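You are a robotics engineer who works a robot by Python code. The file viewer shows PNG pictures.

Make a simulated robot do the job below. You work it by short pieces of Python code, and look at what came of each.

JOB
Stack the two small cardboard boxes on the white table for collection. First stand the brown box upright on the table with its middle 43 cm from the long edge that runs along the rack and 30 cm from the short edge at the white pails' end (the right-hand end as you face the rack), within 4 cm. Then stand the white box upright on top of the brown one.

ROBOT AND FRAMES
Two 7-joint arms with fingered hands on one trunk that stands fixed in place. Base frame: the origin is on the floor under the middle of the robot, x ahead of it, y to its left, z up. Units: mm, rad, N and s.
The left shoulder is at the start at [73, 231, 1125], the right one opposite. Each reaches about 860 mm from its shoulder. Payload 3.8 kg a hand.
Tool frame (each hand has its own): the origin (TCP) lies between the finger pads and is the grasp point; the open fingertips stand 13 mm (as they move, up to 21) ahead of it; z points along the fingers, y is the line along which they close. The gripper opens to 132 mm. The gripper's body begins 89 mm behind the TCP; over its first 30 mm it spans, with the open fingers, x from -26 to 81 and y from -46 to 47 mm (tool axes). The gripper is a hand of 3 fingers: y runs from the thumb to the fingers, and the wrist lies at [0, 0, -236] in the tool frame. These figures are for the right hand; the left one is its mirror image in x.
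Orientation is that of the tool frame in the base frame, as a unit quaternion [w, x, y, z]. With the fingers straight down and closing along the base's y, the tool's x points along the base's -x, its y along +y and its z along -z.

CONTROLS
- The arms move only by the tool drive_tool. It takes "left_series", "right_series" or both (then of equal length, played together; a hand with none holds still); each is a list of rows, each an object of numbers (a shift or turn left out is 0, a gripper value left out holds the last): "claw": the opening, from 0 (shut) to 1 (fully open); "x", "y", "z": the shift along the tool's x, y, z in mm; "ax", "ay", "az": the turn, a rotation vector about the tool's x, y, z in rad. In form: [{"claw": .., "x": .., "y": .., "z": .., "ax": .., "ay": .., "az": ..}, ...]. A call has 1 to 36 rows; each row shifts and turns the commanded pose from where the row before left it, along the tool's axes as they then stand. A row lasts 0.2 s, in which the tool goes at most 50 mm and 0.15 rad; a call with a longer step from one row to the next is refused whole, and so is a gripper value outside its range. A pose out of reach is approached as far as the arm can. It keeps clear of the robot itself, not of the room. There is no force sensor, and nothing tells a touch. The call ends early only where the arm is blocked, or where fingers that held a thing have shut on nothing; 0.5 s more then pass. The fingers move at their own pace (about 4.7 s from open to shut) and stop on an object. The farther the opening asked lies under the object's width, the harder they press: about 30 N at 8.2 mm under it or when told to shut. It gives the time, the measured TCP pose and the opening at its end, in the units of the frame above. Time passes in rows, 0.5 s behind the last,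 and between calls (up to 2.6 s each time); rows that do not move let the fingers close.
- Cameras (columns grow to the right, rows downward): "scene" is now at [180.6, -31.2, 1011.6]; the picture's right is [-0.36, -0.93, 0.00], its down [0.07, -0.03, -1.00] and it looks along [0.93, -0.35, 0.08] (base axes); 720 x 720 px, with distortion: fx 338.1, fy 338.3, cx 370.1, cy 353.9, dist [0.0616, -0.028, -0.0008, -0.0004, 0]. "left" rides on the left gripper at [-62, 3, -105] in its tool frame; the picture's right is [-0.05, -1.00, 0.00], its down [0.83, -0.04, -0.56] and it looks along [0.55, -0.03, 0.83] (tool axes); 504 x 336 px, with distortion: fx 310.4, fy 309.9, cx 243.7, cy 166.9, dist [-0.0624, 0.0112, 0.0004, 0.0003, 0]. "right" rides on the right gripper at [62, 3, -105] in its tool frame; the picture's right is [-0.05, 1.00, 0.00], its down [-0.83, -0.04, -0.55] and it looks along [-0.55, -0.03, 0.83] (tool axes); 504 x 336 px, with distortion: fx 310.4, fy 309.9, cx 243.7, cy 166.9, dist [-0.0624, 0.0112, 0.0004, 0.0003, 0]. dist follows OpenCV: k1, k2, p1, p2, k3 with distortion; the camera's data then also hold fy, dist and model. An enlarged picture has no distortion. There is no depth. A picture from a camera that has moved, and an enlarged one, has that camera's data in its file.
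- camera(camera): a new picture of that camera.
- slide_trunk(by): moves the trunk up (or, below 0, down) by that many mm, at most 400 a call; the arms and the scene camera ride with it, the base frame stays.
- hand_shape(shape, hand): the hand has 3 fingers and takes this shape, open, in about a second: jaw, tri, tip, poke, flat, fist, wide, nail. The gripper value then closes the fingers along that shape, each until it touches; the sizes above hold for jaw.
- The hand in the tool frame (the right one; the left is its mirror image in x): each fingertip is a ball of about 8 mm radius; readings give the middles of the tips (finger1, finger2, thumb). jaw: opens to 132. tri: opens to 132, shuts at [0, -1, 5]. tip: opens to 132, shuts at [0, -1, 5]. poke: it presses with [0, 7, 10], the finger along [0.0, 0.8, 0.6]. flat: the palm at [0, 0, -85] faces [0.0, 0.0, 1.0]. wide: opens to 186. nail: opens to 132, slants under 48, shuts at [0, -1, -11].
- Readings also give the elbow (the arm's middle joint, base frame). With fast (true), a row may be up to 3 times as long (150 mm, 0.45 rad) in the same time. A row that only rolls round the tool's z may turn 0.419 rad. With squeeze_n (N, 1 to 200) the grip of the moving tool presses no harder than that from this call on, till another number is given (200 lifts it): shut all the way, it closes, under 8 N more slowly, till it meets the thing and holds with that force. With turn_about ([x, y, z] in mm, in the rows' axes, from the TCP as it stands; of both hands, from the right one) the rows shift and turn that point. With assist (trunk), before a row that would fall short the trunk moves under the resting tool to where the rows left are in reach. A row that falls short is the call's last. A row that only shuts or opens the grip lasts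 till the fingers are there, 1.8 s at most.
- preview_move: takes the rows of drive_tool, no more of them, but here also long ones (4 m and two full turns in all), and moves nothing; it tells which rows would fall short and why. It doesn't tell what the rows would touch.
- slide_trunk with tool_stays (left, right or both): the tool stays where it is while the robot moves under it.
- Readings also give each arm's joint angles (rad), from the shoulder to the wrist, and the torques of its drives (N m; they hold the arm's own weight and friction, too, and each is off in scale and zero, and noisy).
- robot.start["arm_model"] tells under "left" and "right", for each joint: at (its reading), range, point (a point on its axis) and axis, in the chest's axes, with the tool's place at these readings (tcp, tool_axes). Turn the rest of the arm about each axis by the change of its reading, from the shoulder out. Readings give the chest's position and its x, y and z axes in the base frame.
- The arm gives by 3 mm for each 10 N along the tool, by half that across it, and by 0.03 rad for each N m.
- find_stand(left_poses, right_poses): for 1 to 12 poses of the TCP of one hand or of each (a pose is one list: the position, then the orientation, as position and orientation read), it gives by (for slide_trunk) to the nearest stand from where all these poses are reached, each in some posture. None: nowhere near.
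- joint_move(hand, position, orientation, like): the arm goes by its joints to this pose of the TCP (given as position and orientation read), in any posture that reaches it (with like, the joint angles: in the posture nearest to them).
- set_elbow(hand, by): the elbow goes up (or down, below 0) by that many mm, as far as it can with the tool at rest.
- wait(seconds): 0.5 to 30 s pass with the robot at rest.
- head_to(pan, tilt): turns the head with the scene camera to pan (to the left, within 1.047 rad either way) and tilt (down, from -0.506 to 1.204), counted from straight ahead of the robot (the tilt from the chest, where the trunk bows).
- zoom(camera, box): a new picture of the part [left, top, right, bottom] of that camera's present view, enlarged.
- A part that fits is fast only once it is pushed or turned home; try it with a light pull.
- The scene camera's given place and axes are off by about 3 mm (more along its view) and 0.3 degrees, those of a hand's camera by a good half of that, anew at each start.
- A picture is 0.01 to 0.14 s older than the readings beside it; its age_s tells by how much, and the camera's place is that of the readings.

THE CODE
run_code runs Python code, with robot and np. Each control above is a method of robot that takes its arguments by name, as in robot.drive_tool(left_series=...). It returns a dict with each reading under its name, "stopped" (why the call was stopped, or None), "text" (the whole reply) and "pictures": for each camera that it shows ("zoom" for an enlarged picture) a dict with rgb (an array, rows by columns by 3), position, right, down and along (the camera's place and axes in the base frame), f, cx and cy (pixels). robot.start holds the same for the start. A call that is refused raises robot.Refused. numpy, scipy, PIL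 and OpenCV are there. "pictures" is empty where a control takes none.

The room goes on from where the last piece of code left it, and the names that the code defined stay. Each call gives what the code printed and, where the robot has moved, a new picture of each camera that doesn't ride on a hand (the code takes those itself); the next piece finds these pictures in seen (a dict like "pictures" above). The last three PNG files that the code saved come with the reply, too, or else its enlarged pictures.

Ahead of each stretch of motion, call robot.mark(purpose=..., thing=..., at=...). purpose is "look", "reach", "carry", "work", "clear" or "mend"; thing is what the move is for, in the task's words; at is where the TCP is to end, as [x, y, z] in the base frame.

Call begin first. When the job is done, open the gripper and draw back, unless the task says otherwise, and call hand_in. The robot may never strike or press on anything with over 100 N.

Request:
begin()

```text
The code runs in /workdir/runs/start0.
time_s: 0.0
left_position: [368.5, 46.5, 1289.9]
left_orientation: [0.0, 0.0, 1.0, 0.0]
left_gripper_width: 131.8
left_shape: jaw
left_fingertips: [[-12.4, 73.9, 5.1], [11.8, 73.8, 4.6], [-0.3, -75.0, 4.5]]
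left_joint angles: [2.88, 0.85, -1.473, 1.283, -0.724, 2.011, -0.337]
left_joint torques: [11.91, 1.96, 5.22, -4.52, -0.08, -0.1, -0.11]
left_elbow: [265.6, 282.9, 1379.6]
right_position: [328.2, -291.4, 1225.2]
right_orientation: [0.001, 0.001, 1.0, 0.001]
right_gripper_width: 132.1
right_shape: jaw
right_fingertips: [[12.8, 73.5, 5.1], [-11.7, 74.1, 5.0], [-0.8, -74.8, 3.7]]
right_joint angles: [0.531, 2.464, 0.496, 1.674, -0.581, 1.883, 2.187]
right_joint torques: [5.34, 5.91, 3.45, -4.42, 0.02, -0.01, 0.04]
right_elbow: [94.1, -435.7, 1346.6]
trunk travel left (down, up): [-399.0, 82.0]
chest position: [34.6, -0.5, 1100.1]
chest axes: [[0.914, 0.0, -0.4058], [0.0, 1.0, 0.0], [0.4058, 0.0, 0.914]]
head pan, tilt: [-0.363, -0.079]
at 0 s; pictures: scene
```

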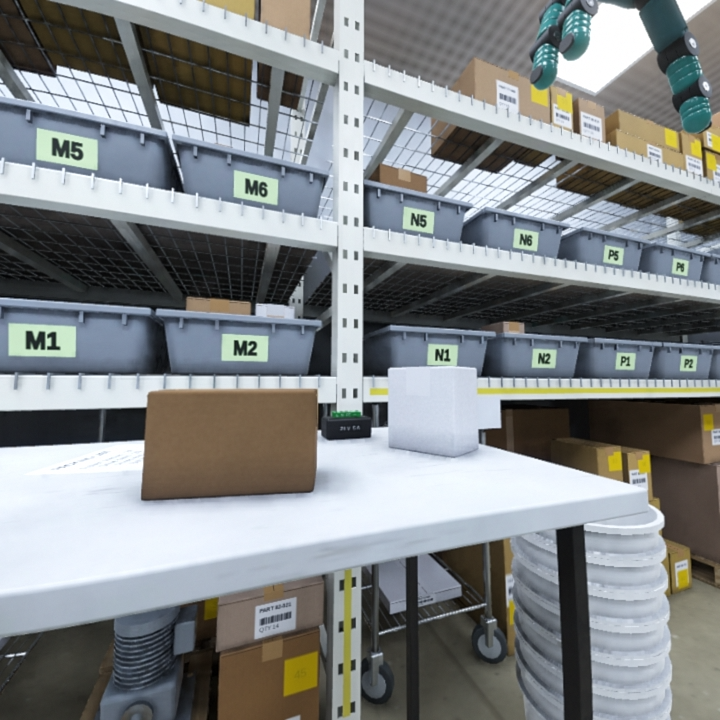

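```python
import json, os
from PIL import Image
s=robot.start
for k,v in s.items():
    if k not in('pictures','text'): print(k,v)
print({k:v for k,v in s['pictures']['scene'].items() if k!='rgb'})
for c in ['left','right']:
    r=robot.camera(camera=c)
    p=r['pictures'][c]
    print({k:v for k,v in p.items() if k!='rgb'})
    Image.fromarray(p['rgb']).save(c+'0.png')
print(os.getcwd(), os.listdir('.'))
```

```text
stopped None
time_s 0.0
left_position [368.5, 46.5, 1289.9]
left_orientation [0.0, 0.0, 1.0, 0.0]
left_gripper_width 131.8
left_shape jaw
left_fingertips [[-12.4, 73.9, 5.1], [11.8, 73.8, 4.6], [-0.3, -75.0, 4.5]]
left_joint angles [2.88, 0.85, -1.473, 1.283, -0.724, 2.011, -0.337]
left_joint torques [11.91, 1.96, 5.22, -4.52, -0.08, -0.1, -0.11]
left_elbow [265.6, 282.9, 1379.6]
right_position [328.2, -291.4, 1225.2]
right_orientation [0.001, 0.001, 1.0, 0.001]
right_gripper_width 132.1
right_shape jaw
right_fingertips [[12.8, 73.5, 5.1], [-11.7, 74.1, 5.0], [-0.8, -74.8, 3.7]]
right_joint angles [0.531, 2.464, 0.496, 1.674, -0.581, 1.883, 2.187]
right_joint torques [5.34, 5.91, 3.45, -4.42, 0.02, -0.01, 0.04]
right_elbow [94.1, -435.7, 1346.6]
trunk travel left (down, up) [-399.0, 82.0]
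chest position [34.6, -0.5, 1100.1]
chest axes [[0.914, 0.0, -0.4058], [0.0, 1.0, 0.0], [0.4058, 0.0, 0.914]]
head pan, tilt [-0.363, -0.079]
arm_model {'left': {'at': [2.88049, 0.8491, -1.47271, 1.28247, -0.72379, 2.00992, -0.33632], 'range': [[-1.15192, 2.96706], [-0.40143, 2.56563], [-2.56563, 2.56563], [0.03491, 2.51327], [-2.86234, 2.86234], [-2.00713, 2.00713], [-3.00197, 3.00197]], 'point': [[20.0, 173.9, 0.0], [25.3, 231.1, 38.3], [46.6, 255.7, 129.4], [97.4, 284.7, 349.3], [112.9, 218.7, 422.5], [133.2, 45.8, 525.7], [155.5, 45.8, 475.4]], 'axis': [[0.0, -0.9553, -0.2955], [-0.9661, -0.0763, 0.2466], [-0.2202, -0.2551, -0.9415], [0.9747, -0.0185, -0.2229], [-0.1004, 0.8543, -0.51], [0.8627, 0.3301, 0.3831], [-0.4059, 0.0002, 0.9139]], 'slides': [False, False, False, False, False, False, False], 'tcp': [229.2, 45.8, 309.7], 'tool_axes': [[-0.9139, -0.0002, -0.4059], [-0.0001, 1.0, -0.0002], [0.4059, -0.0002, -0.9139]]}, 'right': {'at': [0.53128, 2.46458, 0.49567, 1.67307, -0.58067, 1.88251, 2.18725], 'range': [[-1.15192, 2.96706], [-0.40143, 2.56563], [-2.56563, 2.56563], [0.03491, 2.51327], [-2.86234, 2.86234], [-2.00713, 2.00713], [-3.00197, 3.00197]], 'point': [[20.0, -173.9, 0.0], [30.3, -242.1, 2.7], [2.9, -304.9, 70.9], [-44.5, -437.0, 250.1], [4.5, -402.3, 329.7], [122.8, -290.9, 450.3], [145.2, -290.9, 400.1]], 'axis': [[0.0, -0.9553, 0.2955], [-0.8622, -0.1497, -0.484], [-0.2834, -0.6493, 0.7057], [-0.7795, 0.5846, 0.2248], [0.5846, 0.5502, 0.5963], [-0.5284, 0.8159, -0.2348], [0.4067, 0.0005, -0.9135]], 'slides': [False, False, False, False, False, False, False], 'tcp': [218.9, -290.8, 234.4], 'tool_axes': [[-0.9135, 0.0, -0.4067], [-0.0002, 1.0, 0.0005], [0.4067, 0.0005, -0.9135]]}}
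{'position': array([ 180.6,  -31.2, 1011.6]), 'right': array([-0.3553, -0.9348,  0.    ]), 'down': array([ 0.0728, -0.0277, -0.997 ]), 'along': array([ 0.9319, -0.3542,  0.0779]), 'f': 338.1, 'cx': 370.1, 'cy': 353.9, 'fy': 338.3, 'dist': array([ 0.0616, -0.028 , -0.0008, -0.0004,  0.    ]), 'model': 'radial', 'age_s': 0.045}
{'position': array([ 429.1,   49.5, 1395. ]), 'right': array([ 5.060e-02, -9.987e-01, -4.000e-04]), 'down': array([-0.8304, -0.0423,  0.5556]), 'along': array([-0.5548, -0.0277, -0.8315]), 'f': 310.4, 'cx': 243.7, 'cy': 166.9, 'fy': 309.9, 'dist': array([-0.0624,  0.0112,  0.0004,  0.0003,  0.    ]), 'model': 'radial', 'age_s': 0.054}
{'position': array([ 267.8, -287.8, 1331.1]), 'right': array([ 5.140e-02,  9.987e-01, -6.000e-04]), 'down': array([ 0.8301, -0.0424,  0.5559]), 'along': array([ 0.5552, -0.0291, -0.8312]), 'f': 310.4, 'cx': 243.7, 'cy': 166.9, 'fy': 309.9, 'dist': array([-0.0624,  0.0112,  0.0004,  0.0003,  0.    ]), 'model': 'radial', 'age_s': 0.037}
/workdir/runs/start0 ['now.json', '.link', 'left0.png', '.new', '.mark', '.shown', 'right0.png', 'printed.txt', 'pics']
at 0 s; pictures: left0.png, right0.png
```

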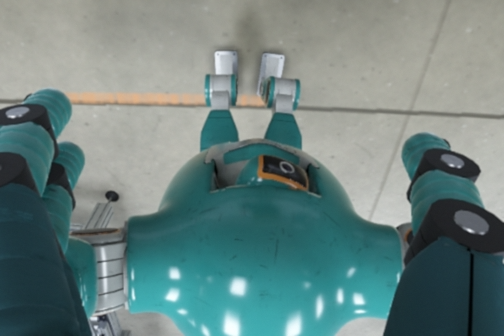

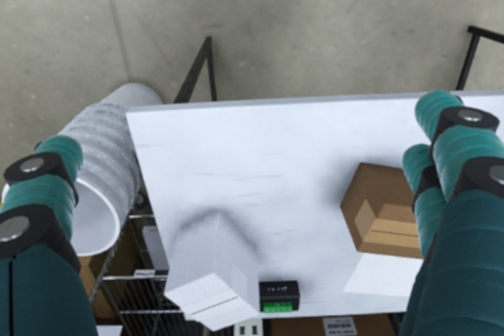

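```python
import cv2
from scipy.spatial.transform import Rotation as Rot
def ray(p,u,v):
    K=np.array([[p['f'],0,p['cx']],[0,p.get('fy',p['f']),p['cy']],[0,0,1.]])
    d=np.array(p.get('dist',np.zeros(5)),float)
    x=cv2.undistortPoints(np.array([[[u,v]]],float),K,d)[0,0]
    r=x[0]*np.array(p['right'])+x[1]*np.array(p['down'])+np.array(p['along'])
    return np.array(p['position'],float), r/np.linalg.norm(r)
def onz(p,u,v,z):
    o,r=ray(p,u,v); return o+r*(z-o[2])/r[2]
def proj(p,X):
    X=np.atleast_2d(np.array(X,float))-np.array(p['position'])
    R=np.array([p['right'],p['down'],p['along']])
    K=np.array([[p['f'],0,p['cx']],[0,p.get('fy',p['f']),p['cy']],[0,0,1.]])
    d=np.array(p.get('dist',np.zeros(5)),float)
    return cv2.projectPoints(X@R.T,np.zeros(3),np.zeros(3),K,d)[0][:,0]
def tri(*obs):
    A=np.zeros((3,3));b=np.zeros(3);rs=[]
    for p,u,v in obs:
        o,r=ray(p,u,v);M=np.eye(3)-np.outer(r,r);A+=M;b+=M@o;rs.append((o,M))
    X=np.linalg.solve(A,b)
    return X.round(1),[round(float(np.linalg.norm(M@(X-o))),1) for o,M in rs]
def save(p,n,s=1):
    im=Image.fromarray(p['rgb'])
    if s!=1: im=im.resize((int(im.width*s),int(im.height*s)),Image.LANCZOS)
    im.save(n)
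def cam(c): return robot.camera(camera=c)['pictures'][c]
def zoom(c,box): return robot.zoom(camera=c,box=box)['pictures']['zoom']
S0=cam('scene');R0=cam('right')
zb=zoom('scene',[120,340,340,560]);save(zb,'zb.png')
zw=zoom('scene',[310,320,510,520]);save(zw,'zw.png')
save(R0,'R0.png',2.5)
print(zb['rgb'].shape,{k:v for k,v in zb.items() if k!='rgb'})
```

```text
(720, 720, 3) {'position': array([ 180.6,  -31.2, 1011.6]), 'right': array([-0.3553, -0.9348,  0.    ]), 'down': array([ 0.0728, -0.0277, -0.997 ]), 'along': array([ 0.9319, -0.3542,  0.0779]), 'f': 1125.7, 'cx': 815.0, 'cy': 45.9, 'age_s': 0.045}
at 0 s; pictures: zb.png, zw.png, R0.png
```

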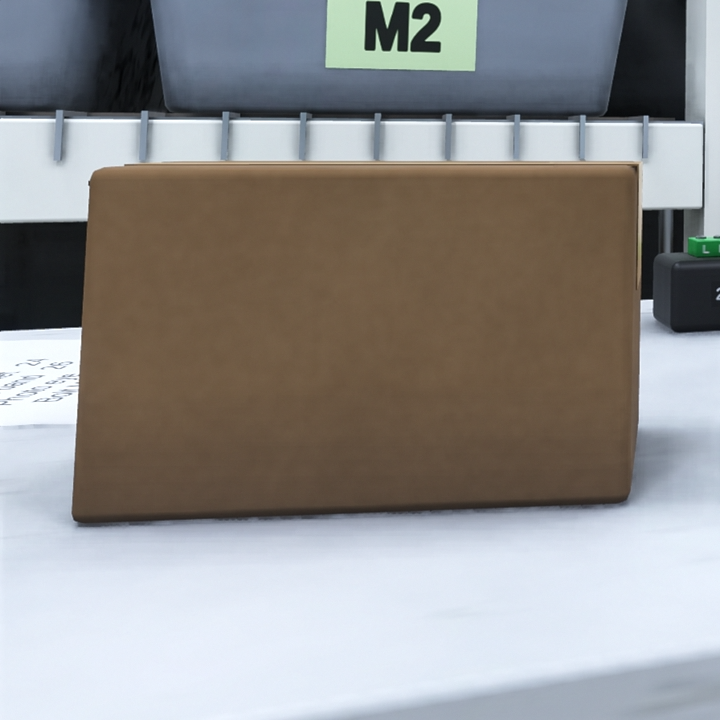

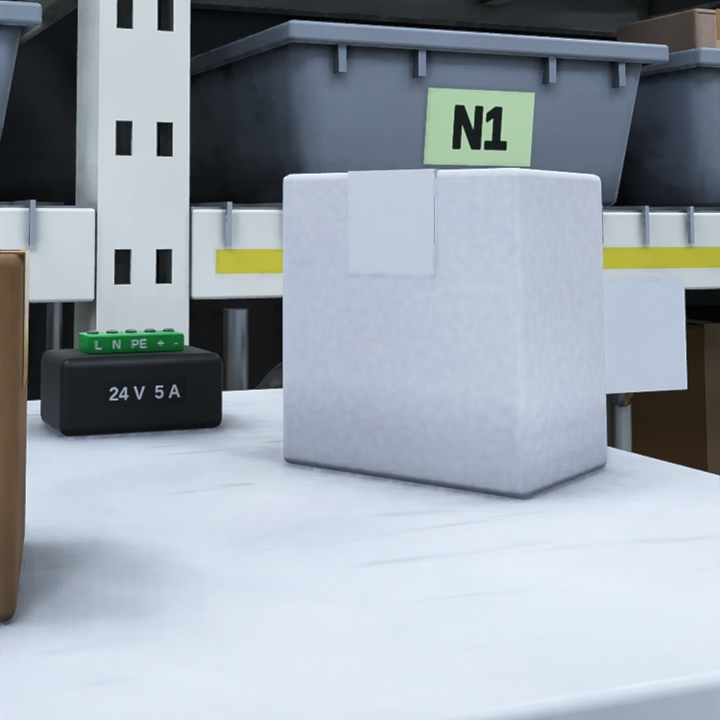

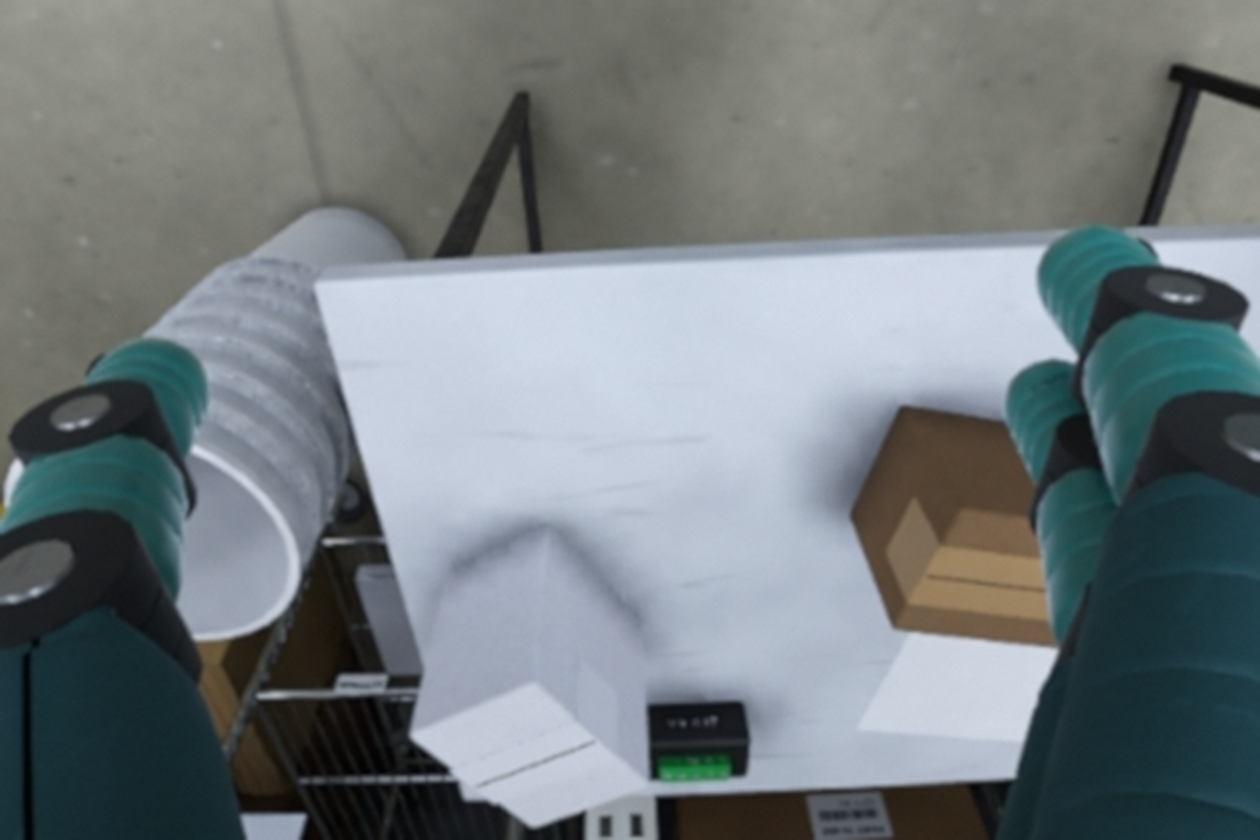

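```python
rb=zoom('right',[320,140,450,270]);save(rb,'rb.png')
rw=zoom('right',[150,196,310,336]);save(rw,'rw.png')
rc=zoom('right',[100,80,260,240]);save(rc,'rc.png')
print(rb['rgb'].shape,rw['rgb'].shape,rc['rgb'].shape)
```

```text
(332, 504, 3) (332, 504, 3) (332, 504, 3)
at 0 s; pictures: rb.png, rw.png, rc.png
```

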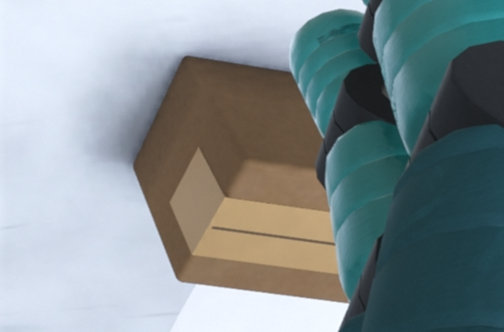

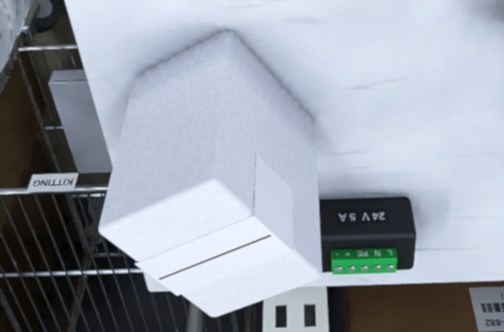

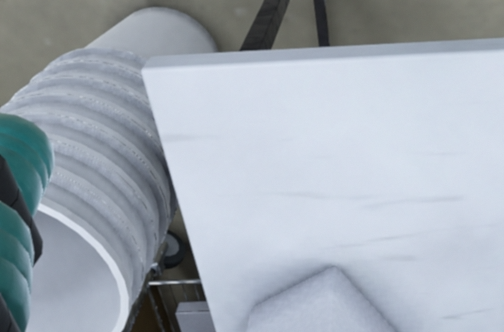

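```python
zc=zoom('scene',[470,400,670,600]);save(zc,'zc.png')
zl=zoom('scene',[0,400,250,650]);save(zl,'zl.png')
```

```text
at 0 s; pictures: zc.png, zl.png
```

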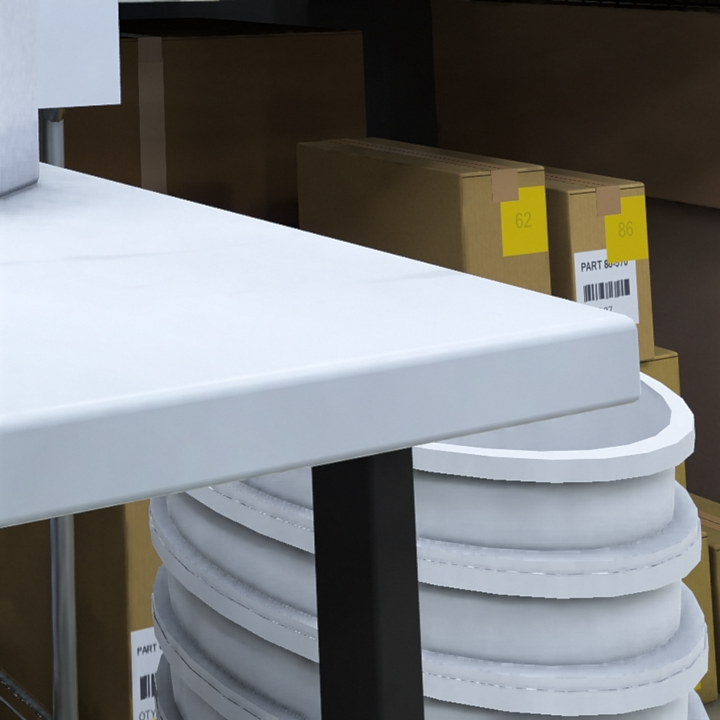

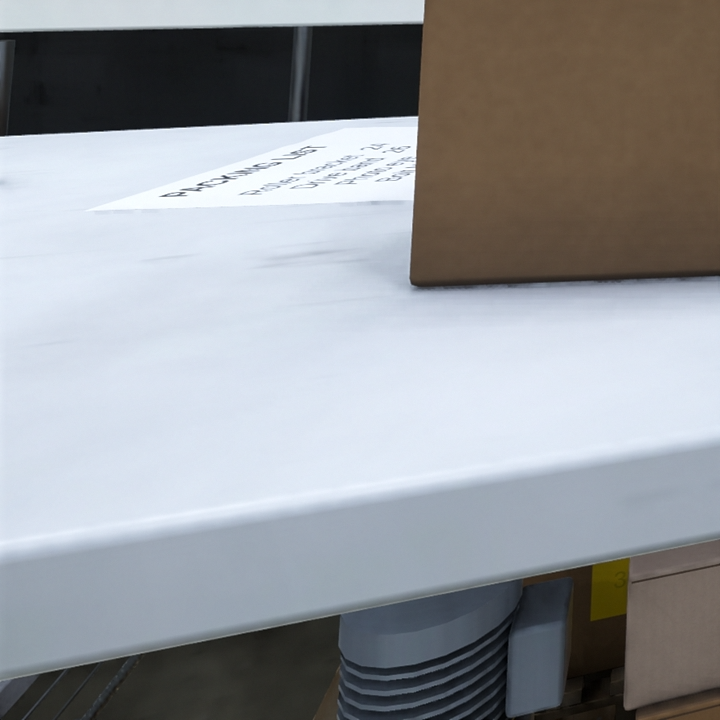

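```python
print('table corner top',tri((zc,636,319),(rc,142,68)))
print('brown near-right bottom',tri((zb,629,502),(rb,185,56)))
print('brown near-right top',tri((zb,634,166),(rb,244,158)))
print('white near bottom',tri((zw,526,498),(rw,228,29)))
print('white near top',tri((zw,520,169),(rw,216,179)))
print('white left bottom',tri((zw,284,461),(rw,314,120)))
print('white left top',tri((zw,284,175),(rw,322,276)))
print('white right bottom',tri((zw,607,466),(rw,137,77)))
print('white right top',tri((zw,601,176),(rw,98,229)))
print('psu bottom left',tri((zw,58,436),(rw,410,198)))
```

```text
table corner top (array([ 454.2, -481. ,  886. ]), [0.9, 0.9])
brown near-right bottom (array([ 559. , -107.4,  892.3]), [2.5, 2.5])
brown near-right top (array([ 557.1, -108.2, 1001.7]), [1.4, 1.4])
white near bottom (array([ 653.1, -355.7,  889.2]), [2.1, 2.1])
white near top (array([ 651.2, -353.9, 1035.7]), [2.7, 2.7])
white left bottom (array([ 765.2, -288.4,  889.6]), [1.6, 1.6])
white left top (array([ 764.9, -288.2, 1036.2]), [2.5, 2.5])
white right bottom (array([ 704.3, -439.5,  888. ]), [2.5, 2.5])
white right top (array([ 703.1, -440.3, 1034.8]), [1.6, 1.6])
psu bottom left (array([ 881.6, -197.8,  889.5]), [2.6, 2.6])
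at 0 s; pictures: none, as the robot has not moved
```

```python
Z=888.5
np.set_printoptions(precision=1,suppress=True)
print('front edge R0',[onz(R0,u/2.5,v/2.5,Z) for u,v in [(318,283),(700,262),(1030,245),(1250,238)]])
print('front edge scene',[onz(zc,u,v,Z) for u,v in [(636,319),(0,428)]],[onz(zl,u,v,Z) for u,v in [(0,555),(719,432)]])
print('right edge rc',[onz(rc,u,v,Z) for u,v in [(142,70),(178,200),(214,330)]], [onz(rw,u,v,Z) for u,v in [(66,0),(113,170)]])
print('right edge scene',[onz(zc,u,v,Z) for u,v in [(630,316),(40,163)]])
print('back edge',[onz(rw,u,v,Z) for u,v in [(300,287),(500,281)]],[onz(R0,u/2.5,v/2.5,Z) for u,v in [(660,797),(1010,779)]])
print('back edge scene',[onz(zl,u,v,Z) for u,v in [(0,136),(415,116)]],[onz(zw,u,v,Z) for u,v in [(230,391),(280,389)]])
print('brown bottom', onz(zb,73,522,Z),onz(zb,629,502,Z),onz(rb,185,56,Z),onz(rb,133,165,Z))
print('brown top', [onz(rb,u,v,1001) for u,v in [(244,158),(177,280),(345,302),(318,169)]])
print('white top', [onz(rw,u,v,1035.5) for u,v in [(216,179),(322,276),(213,318),(98,229)]])
print('paper',[onz(R0,u/2.5,v/2.5,Z) for u,v in [(860,728),(1020,742),(905,635)]], onz(zl,88,211,Z), onz(zl,345,128,Z))
```

```text
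front edge R0 [array([ 453.8, -478.8,  888.5]), array([ 452.9, -242.5,  888.5]), array([450.4, -41.3, 888.5]), array([450.4,  98. , 888.5])]
front edge scene [array([ 449.9, -472.2,  888.5]), array([ 448.9, -228.3,  888.5])] [array([453.1,  95.2, 888.5]), array([454.9, -43.1, 888.5])]
right edge rc [array([ 453.9, -480.8,  888.5]), array([ 574.7, -481.7,  888.5]), array([ 734.9, -482.9,  888.5])] [array([ 618.8, -480.3,  888.5]), array([ 828.2, -481.6,  888.5])]
right edge scene [array([ 452.6, -473.9,  888.5]), array([ 738.3, -470. ,  888.5])]
back edge [array([1039. , -310.5,  888.5]), array([1038.2,  -89.1,  888.5])] [array([1042.8, -275. ,  888.5]), array([1037.2,   89.5,  888.5])]
back edge scene [array([1038.8,  383.9,  888.5]), array([1031.5,  149.3,  888.5])] [array([1015.4, -358.4,  888.5]), array([1012.2, -396.3,  888.5])]
brown bottom [609.2  58.4 888.5] [ 565.7 -110.8  888.5] [ 563.3 -103.3  888.5] [ 660.6 -127.   888.5]
brown top [array([ 558.7, -106.2, 1001. ]), array([ 658.9, -128.3, 1001. ]), array([ 685.8,  -15.9, 1001. ]), array([ 569.1,  -62.6, 1001. ])]
white top [array([ 654.4, -352.3, 1035.5]), array([ 769.2, -286.2, 1035.5]), array([ 822.9, -372.3, 1035.5]), array([ 704. , -439.2, 1035.5])]
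paper [array([933.8, -81.9, 888.5]), array([970.7,  82.6, 888.5]), array([801.3, -61.3, 888.5])] [782.4 226.2 888.5] [992.6 181.9 888.5]
at 0 s; pictures: none, as the robot has not moved
```

```python
zh=zoom('scene',[510,0,720,210]);save(zh,'zh.png')
from scipy.optimize import least_squares
AM=robot.start['arm_model']
def fk(q,hand='right',st=None):
    st=st or robot.start
    m=AM[hand];R=np.eye(3);t=np.zeros(3);pts=[]
    for i in range(7):
        p=np.array(m['point'][i]);a=np.array(m['axis'][i]);a/=np.linalg.norm(a)
        pts.append(R@p+t)
        Ri=Rot.from_rotvec(a*(q[i]-m['at'][i])).as_matrix()
        t=R@(p-Ri@p)+t;R=R@Ri
    C=np.array(st['chest axes']).T;c=np.array(st['chest position'])
    return C@(R@np.array(m['tcp'])+t)+c, C@R@np.array(m['tool_axes']).T, np.array([C@p+c for p in pts])
def ik(P,Rm,q0,hand='right',st=None,w=3):
    rg=np.array(AM[hand]['range']);q0=np.clip(q0,rg[:,0]+1e-3,rg[:,1]-1e-3)
    def f(q):
        p,R,_=fk(q,hand,st)
        return np.r_[p-P,300*Rot.from_matrix(R@Rm.T).as_rotvec(),w*(q-q0)]
    r=least_squares(f,q0,bounds=(rg[:,0],rg[:,1]))
    return r.x,np.linalg.norm(r.fun[:6])
def q2R(q): return Rot.from_quat([q[1],q[2],q[3],q[0]]).as_matrix()
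def R2q(R):
    q=Rot.from_matrix(R).as_quat();return [float(q[3]),float(q[0]),float(q[1]),float(q[2])]
def ori(head,tilt,flip=False):
    h=np.radians(head);t=np.radians(tilt)
    z=np.array([np.cos(h)*np.sin(t),np.sin(h)*np.sin(t),-np.cos(t)])
    y=np.array([-np.sin(h),np.cos(h),0])*(-1 if flip else 1)
    return np.c_[np.cross(y,z),y,z]
np.set_printoptions(precision=2,suppress=True)
q0=np.array(robot.start['right_joint angles'])
print(fk(q0))
def track(q,poses,n=12):
    P0,Ra,_=fk(q)
    for P,Rm in poses:
        rv=Rot.from_matrix(Rm@Ra.T).as_rotvec()
        for s in np.linspace(0,1,n+1)[1:]:
            q,e=ik(P0+(np.array(P)-P0)*s,Rot.from_rotvec(rv*s).as_matrix()@Ra,q)
        pts=fk(q)[2]
        print(P,q,round(e,1),'elbow',pts[3],'reach',round(np.linalg.norm(pts[5]-pts[1])))
        P0=np.array(P,float);Ra=Rm
    return q
for tb,tw in [(0,20),(10,25),(15,35)]:
    print(tb,tw)
    track(q0,[([631,-35,1060],ori(76.5,tb)),([631,-35,975],ori(76.5,tb)),([609,-181,975],ori(76.5,tb)),([609,-181,1080],ori(76.5,tb)),([737,-362,1080],ori(30,tw)),([737,-362,1010],ori(30,tw)),([720,-350,1150],ori(30,tw)),([609,-181,1125],ori(76.5,tw))])
```

```text
(array([ 329.63, -291.4 , 1225.24]), array([[-1., -0.,  0.],
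       [-0.,  1., -0.],
       [-0., -0., -1.]]), array([[  52.88, -174.4 , 1091.98],
       [  63.38, -242.6 , 1090.27],
       [  66.04, -305.44, 1163.69],
       [  95.49, -437.63, 1346.64],
       [ 172.59, -402.88, 1399.45],
       [ 329.62, -291.36, 1461.57],
       [ 329.67, -291.39, 1406.59]]))
0 20
[631, -35, 1060] [-0.8   2.57  1.57  1.61 -1.17  1.28  1.15] 172.6 elbow [ 281.18 -412.7  1238.53] reach 474
[631, -35, 975] [-0.94  2.57  1.57  1.67 -1.27  1.17  1.18] 170.2 elbow [ 289.97 -419.41 1210.9 ] reach 460
[609, -181, 975] [-0.97  2.57  1.57  1.47 -1.27  1.39  0.98] 78.0 elbow [ 291.37 -421.   1204.66] reach 499
[609, -181, 1080] [-0.79  2.57  1.57  1.38 -1.18  1.55  0.94] 86.6 elbow [ 280.51 -412.32 1240.18] reach 517
[737, -362, 1080] [-0.94  2.57  1.57  0.84 -1.18  1.3   1.2 ] 70.5 elbow [ 290.   -419.44 1210.78] reach 590
[737, -362, 1010] [-1.06  2.57  1.57  0.89 -1.18  1.19  1.2 ] 61.5 elbow [ 294.15 -425.52 1187.42] reach 585
[720, -350, 1150] [-0.81  2.57  1.57  0.83 -1.19  1.42  1.23] 73.8 elbow [ 282.29 -413.37 1235.68] reach 592
[609, -181, 1125] [-0.76  2.57  1.57  1.2  -0.95  1.47  0.82] 48.9 elbow [ 278.48 -411.23 1244.96] reach 546
10 25
[631, -35, 1060] [-0.82  2.57  1.57  1.58 -1.11  1.18  1.12] 145.3 elbow [ 282.92 -413.76 1234.01] reach 480
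[631, -35, 975] [-0.96  2.57  1.57  1.65 -1.21  1.07  1.14] 143.5 elbow [ 291.13 -420.71 1205.78] reach 465
[609, -181, 975] [-0.99  2.57  1.57  1.41 -1.17  1.3   0.9 ] 54.0 elbow [ 292.28 -422.21 1199.97] reach 511
[609, -181, 1080] [-0.81  2.57  1.57  1.31 -1.08  1.48  0.89] 62.8 elbow [ 282.09 -413.25 1236.21] reach 528
[737, -362, 1080] [-0.95  2.57  1.57  0.82 -1.14  1.25  1.17] 56.4 elbow [ 290.52 -420.   1208.57] reach 592
[737, -362, 1010] [-1.07  2.57  1.57  0.87 -1.14  1.14  1.17] 47.7 elbow [ 294.45 -426.25 1184.72] reach 587
[720, -350, 1150] [-0.82  2.57  1.57  0.81 -1.16  1.37  1.21] 59.2 elbow [ 282.89 -413.75 1234.07] reach 593
[609, -181, 1125] [-0.78  2.57  1.57  1.16 -0.89  1.44  0.78] 38.3 elbow [ 279.9  -411.98 1241.64] reach 551
15 35
[631, -35, 1060] [-0.83  2.57  1.57  1.56 -1.07  1.13  1.1 ] 132.2 elbow [ 283.9  -414.41 1231.3 ] reach 482
[631, -35, 975] [-0.98  2.57  1.57  1.63 -1.18  1.01  1.11] 130.7 elbow [ 291.75 -421.5  1202.74] reach 468
[609, -181, 975] [-1.01  2.57  1.57  1.38 -1.11  1.26  0.86] 42.7 elbow [ 292.81 -423.01 1196.92] reach 516
[609, -181, 1080] [-0.82  2.57  1.57  1.28 -1.03  1.44  0.85] 51.4 elbow [ 283.07 -413.86 1233.59] reach 533
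[737, -362, 1080] [-0.98  2.57  1.57  0.78 -1.05  1.14  1.1 ] 29.3 elbow [ 291.75 -421.49 1202.77] reach 596
[737, -362, 1010] [-1.11  2.57  1.57  0.84 -1.03  1.02  1.08] 21.8 elbow [ 295.04 -428.15 1177.73] reach 591
[720, -350, 1150] [-0.84  2.57  1.57  0.77 -1.08  1.26  1.15] 30.9 elbow [ 284.48 -414.8  1229.66] reach 597
[609, -181, 1125] [-0.82  2.57  1.57  1.1  -0.75  1.38  0.68] 18.5 elbow [ 283.13 -413.9  1233.45] reach 560
at 0 s; pictures: zh.png
```

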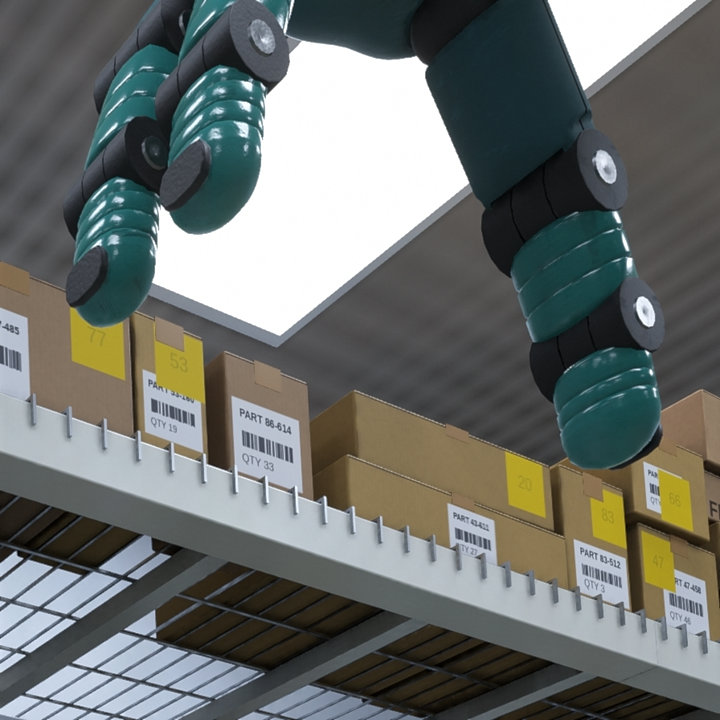

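```python
rng=np.random.default_rng(0)
def sols(P,Rm,hand='right',st=None,n=25):
    rg=np.array(AM[hand]['range']);out=[]
    for i in range(n):
        q,e=ik(np.array(P,float),Rm,rng.uniform(rg[:,0],rg[:,1]),hand,st,w=0.05)
        if e<1: out.append((round(float(np.min(np.minimum(q-rg[:,0],rg[:,1]-q))),2),q,fk(q,hand,st)[2][3].round()))
    return sorted(out,key=lambda a:-a[0])
def rel(Pa,Ra,Pb,Rb,claw=None):
    d=Ra.T@(np.array(Pb,float)-Pa);rv=Rot.from_matrix(Ra.T@Rb).as_rotvec()
    r=dict(x=float(d[0]),y=float(d[1]),z=float(d[2]),ax=float(rv[0]),ay=float(rv[1]),az=float(rv[2]))
    if claw is not None: r['claw']=float(claw)
    return r
def rows_of(P,R,poses):
    rows=[];P=np.array(P,float)
    for ps in poses:
        rows.append(rel(P,R,*ps));P=np.array(ps[0],float);R=ps[1]
    return rows
st=robot.start
Pr=np.array(st['right_position']);Rr=q2R(st['right_orientation'])
Pl=np.array(st['left_position']);Rl=q2R(st['left_orientation'])
for fl in (False,True):
    for nm,P,Rm in [('bpick',[631,-35,975],ori(76.5,10,fl)),('wpick',[737,-362,1010],ori(30,25,fl)),('wplace',[609,-181,1125],ori(76.5,25,fl))]:
        print(fl,nm)
        for s_ in sols(P,Rm)[:4]: print('   ',s_)
    print(robot.preview_move(right_series=rows_of(Pr,Rr,[([631,-35,1060],ori(76.5,10,fl)),([631,-35,975],ori(76.5,10,fl))]))['text'])
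```

```text
False bpick
    (0.63, array([ 2.25,  0.67, -1.67,  1.01, -1.06,  1.38,  0.99]), array([ 388., -262., 1210.]))
    (0.63, array([ 2.26,  0.67, -1.67,  1.01, -1.05,  1.38,  0.99]), array([ 388., -262., 1210.]))
    (0.61, array([ 2.23,  0.67, -1.62,  1.01, -1.1 ,  1.4 ,  1.  ]), array([ 390., -264., 1204.]))
    (0.14, array([ 2.55,  0.51, -2.43,  1.  , -0.31,  1.14,  0.69]), array([ 360., -204., 1275.]))
False wpick
    (0.6, array([ 1.96,  1.05, -1.19,  0.64, -1.4 ,  1.4 ,  1.09]), array([ 359., -393., 1163.]))
    (0.6, array([ 2.07,  1.06, -1.54,  0.64, -1.12,  1.3 ,  1.06]), array([ 355., -391., 1183.]))
    (0.6, array([ 2.06,  1.06, -1.5 ,  0.64,  1.99, -1.31, -2.08]), array([ 355., -391., 1181.]))
    (0.55, array([ 1.9 ,  1.02, -0.95,  0.63,  1.56, -1.46, -2.05]), array([ 362., -391., 1149.]))
False wplace
    (0.49, array([ 2.36,  1.14, -1.57,  1.13, -0.88,  1.51,  0.78]), array([ 323., -394., 1256.]))
    (0.4, array([ 2.22,  1.13, -1.3 ,  1.13, -1.04,  1.61,  0.84]), array([ 334., -398., 1230.]))
    (0.32, array([ 2.11,  1.1 , -1.08,  1.13,  1.97, -1.69, -2.26]), array([ 344., -396., 1208.]))
    (0.13, array([ 1.94,  0.98, -0.67,  1.12, -1.44,  1.87,  0.94]), array([ 364., -381., 1166.]))
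right hand would fall short: row 1, 2 (row 1: joint 2 at its end (1 is at the shoulder); short by 251.0 mm and 0.785 rad; another posture of the arm reaches the last pose; with assist the robot looks for a place from which the rows are in reach)
right fingertips at the last pose, as now bent (base frame): [[557.0, -28.0, 967.0], [562.0, -5.0, 972.0], [704.0, -51.0, 970.0]]
True bpick
    (0.6, array([ 2.37,  0.65, -1.93,  1.01, -0.83,  1.28, -2.23]), array([ 380., -249., 1236.]))
    (0.59, array([ 2.35,  0.65, -1.88,  1.01,  2.27, -1.29,  0.93]), array([ 381., -252., 1232.]))
    (0.55, array([ 2.17,  0.67, -1.48,  1.01, -1.22,  1.46, -2.11]), array([ 394., -268., 1188.]))
    (0.42, array([ 2.46,  0.6 , -2.14,  1.  , -0.62,  1.21, -2.31]), array([ 372., -233., 1256.]))
True wpick
    (0.61, array([ 2.05,  1.06, -1.46,  0.64, -1.18,  1.32, -2.07]), array([ 356., -392., 1178.]))
    (0.6, array([ 2.13,  1.06, -1.71,  0.64,  2.16, -1.26,  1.03]), array([ 354., -388., 1192.]))
    (0.6, array([ 2.  ,  1.06, -1.31,  0.64, -1.3 ,  1.36, -2.06]), array([ 357., -393., 1169.]))
    (0.6, array([ 2.13,  1.06, -1.71,  0.64,  2.15, -1.26,  1.03]), array([ 354., -388., 1192.]))
True wplace
    (0.51, array([ 2.44,  1.14, -1.73,  1.13,  2.35, -1.47,  0.74]), array([ 317., -390., 1271.]))
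    (0.37, array([ 2.55,  1.12, -1.94,  1.13,  2.49, -1.41,  0.67]), array([ 310., -382., 1290.]))
    (0.24, array([ 2.03,  1.05, -0.88,  1.13, -1.29,  1.77, -2.23]), array([ 353., -391., 1188.]))
    (0.2, array([ 2.74,  0.23,  2.37,  1.12, -1.91, -1.71, -0.27]), array([ 320., -143., 1316.]))
right hand would fall short: row 1, 2 (row 1: joint 2, 7 at its end (1 is at the shoulder); short by 276.0 mm and 1.169 rad; another posture of the arm reaches the last pose; with assist the robot looks for a place from which the rows are in reach)
right fingertips at the last pose, as now bent (base frame): [[706.0, -39.0, 971.0], [701.0, -62.0, 967.0], [558.0, -16.0, 971.0]]
at 0 s; pictures: scene
```

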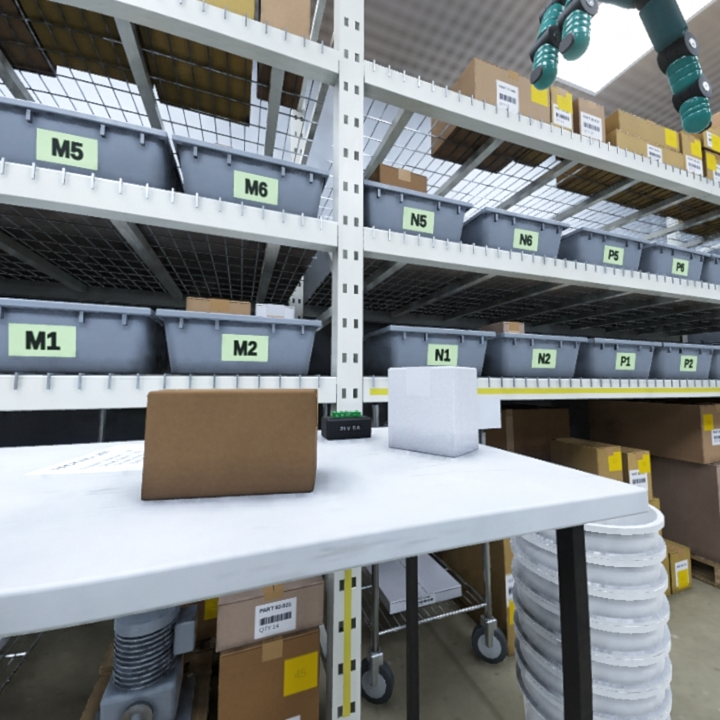

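```python
Rb=ori(76.5,8)
Ppre=np.array([631,-35,975.])-Rb[:,2]*130
qpre,e=ik(Ppre,Rb,np.array([2.4,0.7,-1.75,1.0,-0.9,1.5,0.9]),w=0.3)
print(Ppre,qpre,e)
for s_ in np.linspace(0,1,11):
    p,R,pts=fk(q0+(qpre-q0)*s_);print(round(s_,1),p.round(),R[:,2],'wrist',pts[5].round(),'elbow',pts[3].round())
for tw in (20,25):
    track(qpre,[([631,-35,975],Rb),([609,-181,1000],Rb),([609,-181,1080],Rb),([725,-370,1080],ori(30,tw)),([737,-362,1010],ori(30,tw)),([715,-350,1100],ori(30,tw)),([690,-330,1150],ori(40,tw)),([609,-181,1150],ori(76.5,tw)),([600,-220,1220],ori(76.5,tw))])
```

```text
[ 626.78  -52.59 1103.73] [ 2.46  0.61 -1.76  0.71 -0.9   1.65  0.85] 0.0005819471029214806
0.0 [ 330. -291. 1225.] [ 0. -0. -1.] wrist [ 330. -291. 1462.] elbow [  95. -438. 1347.]
0.1 [ 351. -349. 1229.] [ 0.09  0.24 -0.97] wrist [ 329. -405. 1457.] elbow [  87. -486. 1303.]
0.2 [ 380. -393. 1210.] [ 0.15  0.44 -0.89] wrist [ 346. -497. 1419.] elbow [  99. -521. 1252.]
0.3 [ 420. -412. 1175.] [ 0.15  0.6  -0.79] wrist [ 385. -553. 1361.] elbow [ 130. -539. 1204.]
0.4 [ 467. -399. 1135.] [ 0.1  0.7 -0.7] wrist [ 443. -565. 1301.] elbow [ 178. -539. 1166.]
0.5 [ 515. -356. 1100.] [ 0.02  0.75 -0.66] wrist [ 511. -534. 1255.] elbow [ 234. -519. 1144.]
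0.6 [ 556. -292. 1074.] [-0.08  0.75 -0.66] wrist [ 574. -468. 1231.] elbow [ 289. -481. 1140.]
0.7 [ 585. -220. 1060.] [-0.15  0.67 -0.72] wrist [ 621. -379. 1231.] elbow [ 336. -429. 1156.]
0.8 [ 603. -151. 1058.] [-0.18  0.54 -0.82] wrist [ 646. -279. 1252.] elbow [ 367. -366. 1186.]
0.9 [ 616.  -95. 1070.] [-0.12  0.36 -0.93] wrist [ 645. -179. 1289.] elbow [ 378. -297. 1225.]
1.0 [ 627.  -53. 1104.] [ 0.03  0.14 -0.99] wrist [ 619.  -84. 1338.] elbow [ 366. -227. 1267.]
[631, -35, 975] [ 2.31  0.64 -1.8   0.97 -0.96  1.36  0.96] 0.0 elbow [ 385.3  -247.48 1222.01] reach 576
[609, -181, 1000] [ 2.35  1.03 -1.83  1.27 -0.99  1.38  0.85] 0.0 elbow [ 345.04 -366.61 1244.98] reach 535
[609, -181, 1080] [ 2.45  1.   -1.8   1.11 -0.95  1.56  0.81] 0.0 elbow [ 338.66 -349.51 1271.9 ] reach 558
[725, -370, 1080] [ 2.24  0.87 -1.82  0.19 -0.92  1.56  0.87] 5.6 elbow [ 375.58 -324.64 1210.94] reach 623
[737, -362, 1010] [ 2.13  0.89 -1.77  0.31 -0.94  1.42  0.92] 0.0 elbow [ 379.42 -338.03 1181.67] reach 622
[715, -350, 1100] [ 2.29  0.9  -1.79  0.3  -0.97  1.57  0.96] 0.0 elbow [ 367.45 -330.25 1228.42] reach 622
[690, -330, 1150] [ 2.37  0.85 -1.77  0.2  -0.96  1.72  0.79] 0.4 elbow [ 364.   -311.45 1249.75] reach 623
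[609, -181, 1150] [ 2.46  1.06 -1.66  1.01 -0.87  1.62  0.76] 0.0 elbow [ 327.14 -365.9  1277.52] reach 572
[600, -220, 1220] [ 2.55  1.   -1.66  0.72 -0.88  1.84  0.63] 0.0 elbow [ 322.31 -345.   1299.68] reach 601
[631, -35, 975] [ 2.31  0.64 -1.8   0.97 -0.96  1.36  0.96] 0.0 elbow [ 385.3  -247.48 1222.01] reach 576
[609, -181, 1000] [ 2.35  1.03 -1.83  1.27 -0.99  1.38  0.85] 0.0 elbow [ 345.04 -366.61 1244.98] reach 535
[609, -181, 1080] [ 2.45  1.   -1.8   1.11 -0.95  1.56  0.81] 0.0 elbow [ 338.66 -349.51 1271.9 ] reach 558
[725, -370, 1080] [ 2.27  1.03 -1.82  0.5  -0.9   1.4   0.98] 0.0 elbow [ 351.76 -371.29 1224.61] reach 615
[737, -362, 1010] [ 2.16  1.06 -1.82  0.64 -0.89  1.24  1.01] 0.0 elbow [ 353.82 -385.26 1198.36] reach 607
[715, -350, 1100] [ 2.33  1.08 -1.84  0.64 -0.92  1.39  1.07] 0.0 elbow [ 338.92 -380.49 1242.29] reach 607
[690, -330, 1150] [ 2.41  1.06 -1.8   0.59 -0.9   1.54  0.93] 0.0 elbow [ 333.36 -371.69 1262.07] reach 610
[609, -181, 1150] [ 2.46  1.11 -1.68  1.06 -0.8   1.54  0.74] 0.0 elbow [ 319.59 -381.53 1275.27] reach 565
[600, -220, 1220] [ 2.54  1.06 -1.67  0.78 -0.8   1.77  0.64] 0.0 elbow [ 315.17 -363.39 1296.77] reach 596
at 0 s; pictures: none, as the robot has not moved
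```

```python
Ppre=np.array([612,-110,1130.])
qpre,e=ik(Ppre,Rb,np.array([2.4,0.8,-1.7,0.9,-0.9,1.6,0.8]),w=0.3)
print(qpre,e)
lo=[]
for s_ in np.linspace(0,1,21):
    p,R,pts=fk(q0+(qpre-q0)*s_)
    lo.append(min((p+R@np.array(t))[2]-9 for t in st['right_fingertips']))
print(np.round(lo))
assert min(lo)>1040 and e<1
robot.mark(purpose='reach',thing='brown box',at=[631,-35,975])
r=robot.joint_move(hand='right',position=Ppre.tolist(),orientation=R2q(Rb),like=qpre.tolist())
print(r['text']);last=r
R1=cam('right');save(R1,'R1.png',2.5)
```

```text
[ 2.5   0.79 -1.73  0.87 -0.93  1.69  0.85] 6.412998652004668e-05
[1211. 1209. 1201. 1188. 1172. 1154. 1133. 1113. 1094. 1076. 1062. 1050.
 1042. 1037. 1036. 1038. 1045. 1055. 1070. 1091. 1114.]
Traceback (most recent call last):
  File "code10", line 10, in <module>
    assert min(lo)>1040 and e<1
           ^^^^^^^^^^^^^^^^^^^^
AssertionError
at 0 s; pictures: none, as the robot has not moved
```

```python
def dbox(X,c,head,dims):
    Rz=Rot.from_euler('z',head,degrees=True).as_matrix()
    d=np.abs(Rz.T@(X-np.array(c)))-np.array(dims)/2
    return np.linalg.norm(np.maximum(d,0))+min(d.max(),0)
BB=([631,-35,945],76.5,[174,102,113]);WB=([737.6,-362.5,962],30,[134,101,147])
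hp=[np.array(t) for t in st['right_fingertips']]+[np.array(t) for t in [(81,46,-89),(81,-46,-89),(100,0,-120),(-28,0,-89)]]
ds=[]
for s_ in np.linspace(0,1,41):
    p,R,pts=fk(q0+(qpre-q0)*s_)
    ds.append([min(dbox(p+R@t,*B) for t in hp)-9 for B in (BB,WB)])
print(np.min(ds,0))
assert np.min(ds)>45
robot.mark(purpose='reach',thing='brown box',at=[631,-35,975])
r=robot.joint_move(hand='right',position=Ppre.tolist(),orientation=R2q(Rb),like=qpre.tolist())
print(r['text']);last=r
R1=cam('right');save(R1,'R1.png',2.5)
```

```text
[77.6 57.7]
time_s: 4.8
left_position: [368.5, 46.6, 1289.8]
left_orientation: [0.0, 0.0, 1.0, 0.0]
left_gripper_width: 131.8
left_shape: jaw
left_fingertips: [[-12.4, 73.9, 5.1], [11.8, 73.8, 4.6], [-0.3, -75.0, 4.5]]
left_joint angles: [2.882, 0.848, -1.475, 1.283, -0.723, 2.009, -0.337]
left_joint torques: [11.65, 2.3, 5.21, -4.47, -0.06, -0.09, -0.11]
left_elbow: [263.0, 287.3, 1378.6]
right_position: [611.8, -110.4, 1128.8]
right_orientation: [0.054, -0.618, 0.783, 0.042]
right_gripper_width: 132.1
right_shape: jaw
right_fingertips: [[12.8, 73.5, 5.1], [-11.7, 74.1, 5.0], [-0.8, -74.8, 3.7]]
right_joint angles: [2.475, 0.785, -1.677, 0.866, -0.972, 1.707, 0.853]
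right_joint torques: [19.13, 2.91, 4.4, -2.56, 0.06, -0.23, 0.08]
right_elbow: [355.1, -279.6, 1278.7]
trunk travel left (down, up): [-399.0, 82.0]
chest position: [34.6, -0.4, 1100.0]
chest axes: [[0.9139, -0.0001, -0.406], [0.0, 1.0, -0.0001], [0.406, 0.0001, 0.9139]]
head pan, tilt: [-0.363, -0.079]
at 5 s; pictures: scene, R1.png
```

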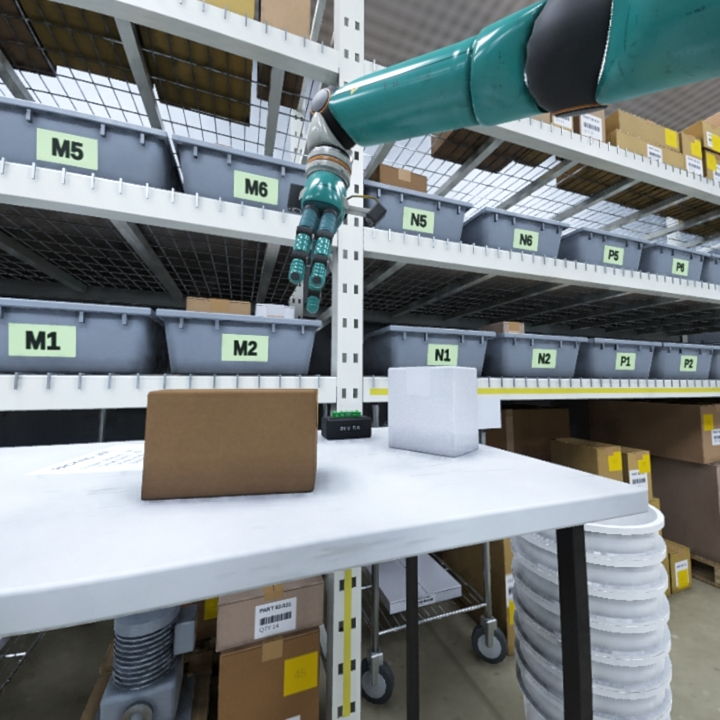

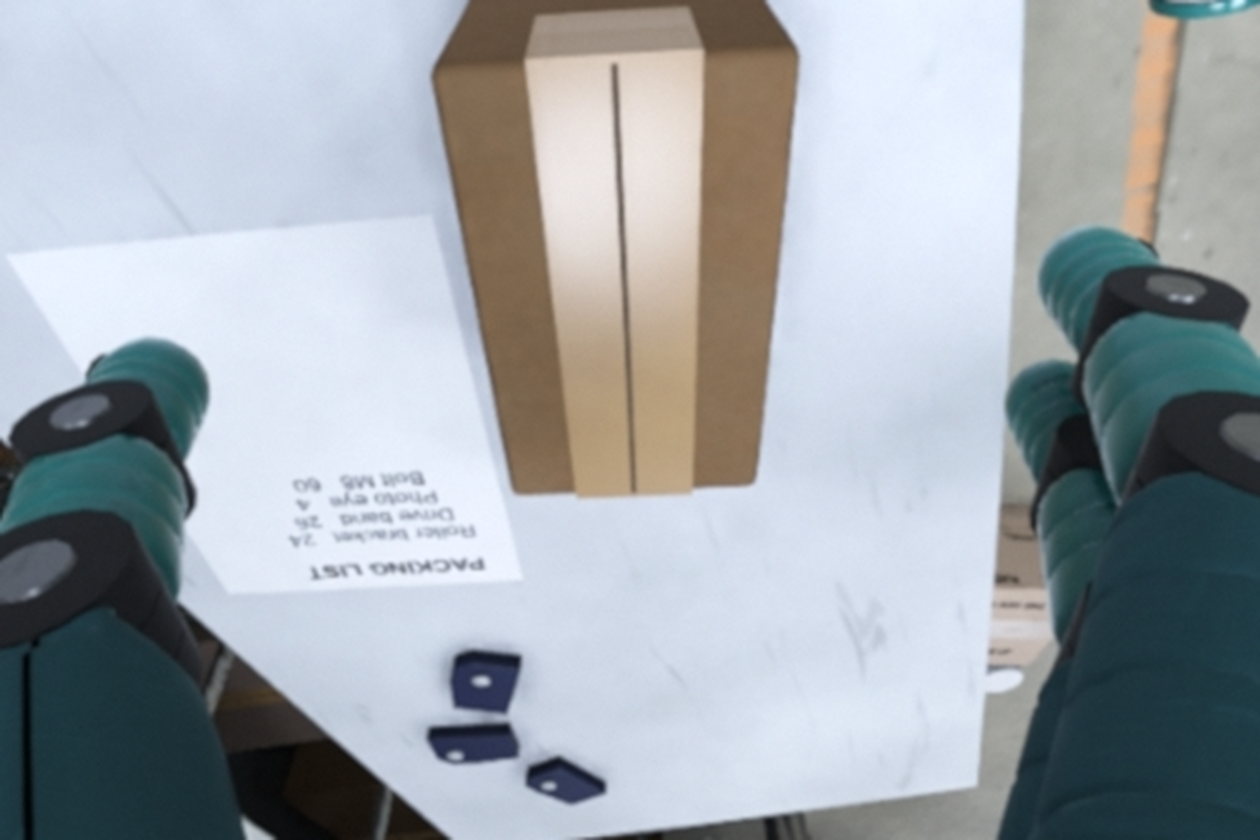

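```python
def px(u,v,s=2.5): return (u+0.5)/s-0.5,(v+0.5)/s-0.5
print(tri((R1,*px(799,49)),(zb,636,165),(rb,244,158)))
print(tri((R1,*px(757,485)),(zb,90,166)))
print(tri((R1,*px(432,68)),(rb,177,281)))
for zt in (1000,1003):
    C=np.array([onz(R1,*px(u,v),zt) for u,v in [(799,47),(757,485),(513,494),(432,68)]])
    print(C,C.mean(0),np.linalg.norm(C-np.roll(C,1,0),axis=1))
    d=C[1]-C[0]+C[2]-C[3];print(np.degrees(np.arctan2(d[1],d[0])))
print('front',[onz(R1,*px(u,v),Z) for u,v in [(1025,2),(1015,250),(977,785)]])
print('back',[onz(R1,*px(u,v),Z) for u,v in [(185,609),(320,728),(446,838)]])
```

```text
(array([ 557.2, -108.3, 1002. ]), [0.6, 1.9, 1.3])
(array([ 597.3,   57.5, 1002.8]), [1.9, 1.9])
(array([ 654.8, -131.4, 1005.4]), [1.1, 1.1])
[[ 557.15 -107.6  1000.  ]
 [ 597.2    63.33 1000.  ]
 [ 697.64   38.55 1000.  ]
 [ 656.6  -131.24 1000.  ]] [ 627.15  -34.24 1000.  ] [102.22 175.56 103.45 174.68]
76.61257096908342
[[ 557.6  -108.61 1003.  ]
 [ 597.12   60.05 1003.  ]
 [ 696.23   35.6  1003.  ]
 [ 655.73 -131.93 1003.  ]] [ 626.67  -36.22 1003.  ] [100.86 173.22 102.08 172.36]
76.6125709690834
front [array([448.95, -63.29, 888.5 ]), array([448.72,  55.08, 888.5 ]), array([448.32, 714.44, 888.5 ])]
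back [array([1036.01,  196.54,  888.5 ]), array([1035.8 ,  392.56,  888.5 ]), array([1038.24,  672.68,  888.5 ])]
at 5 s; pictures: none, as the robot has not moved
```

```python
for a,b in [((80,412),(645,311)),((30,570),(604,166)),((1175,288),(261,36))]:
    X,e=tri((R0,*px(*a)),(zh,*b));print(Rr.T@(X-Pr),e)
from scipy.interpolate import PchipInterpolator
def cur():
    return np.array(last['right_position'],float),q2R(last['right_orientation'])
def path(wps,step=30,astep=0.11,start=None,ease=0.6):
    """smooth rows through waypoints [(P,R)], eased at both ends"""
    P0,Ra=start or cur()
    Ps=np.array([P0]+[np.array(w[0],float) for w in wps]);rv=np.array([np.zeros(3)]+[Rot.from_matrix(w[1]@Ra.T).as_rotvec() for w in wps])
    seg=np.maximum(np.linalg.norm(np.diff(Ps,axis=0),axis=1)/step,np.linalg.norm(np.diff(rv,axis=0),axis=1)/astep)
    t=np.r_[0,np.cumsum(seg)];n=max(2,int(np.ceil(t[-1]*(1+ease*0.57))))
    u=np.linspace(0,1,n+1)[1:];u=(1-ease)*u+ease*(1-np.cos(np.pi*u))/2
    fp=PchipInterpolator(t,Ps);fr=PchipInterpolator(t,rv)
    poses=[(fp(x*t[-1]),Rot.from_rotvec(fr(x*t[-1])).as_matrix()@Ra) for x in u]
    return rows_of(P0,Ra,poses),poses
def brief(r):
    print({k:r[k] for k in ['stopped','time_s','right_position','right_orientation','right_gripper_width','right_fingertips','right_joint angles','right_joint torques','chest position'] if k in r})
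def go(rows,**k):
    global last
    last=robot.drive_tool(right_series=rows,**k);brief(last);return last
Rb=ori(76.6,8)
Pg=np.array([627,-35.5,977.])
rows,poses=path([([624,-47,1035],Rb),(Pg,Rb)])
for p,R in poses: print(p)
print(robot.preview_move(right_series=rows)['text'])
```

```text
[  3.72 -75.48 -15.36] [0.9, 0.9]
[  3.68 -62.41 -47.43] [0.6, 0.6]
[ 16.32  73.29 -12.39] [2.9, 2.9]
[ 613.57 -100.65 1119.54]
[ 616.17  -86.46 1104.25]
[ 619.13  -70.67 1083.6 ]
[ 621.9   -56.57 1059.28]
[ 624.08  -46.67 1033.92]
[ 625.61  -40.35 1009.82]
[626.55 -36.81 989.93]
[627.  -35.5 977. ]
every row is in reach
right fingertips at the last pose, as now bent (base frame): [[553.0, -28.0, 972.0], [558.0, -5.0, 975.0], [700.0, -51.0, 974.0]]
at 5 s; pictures: scene
```

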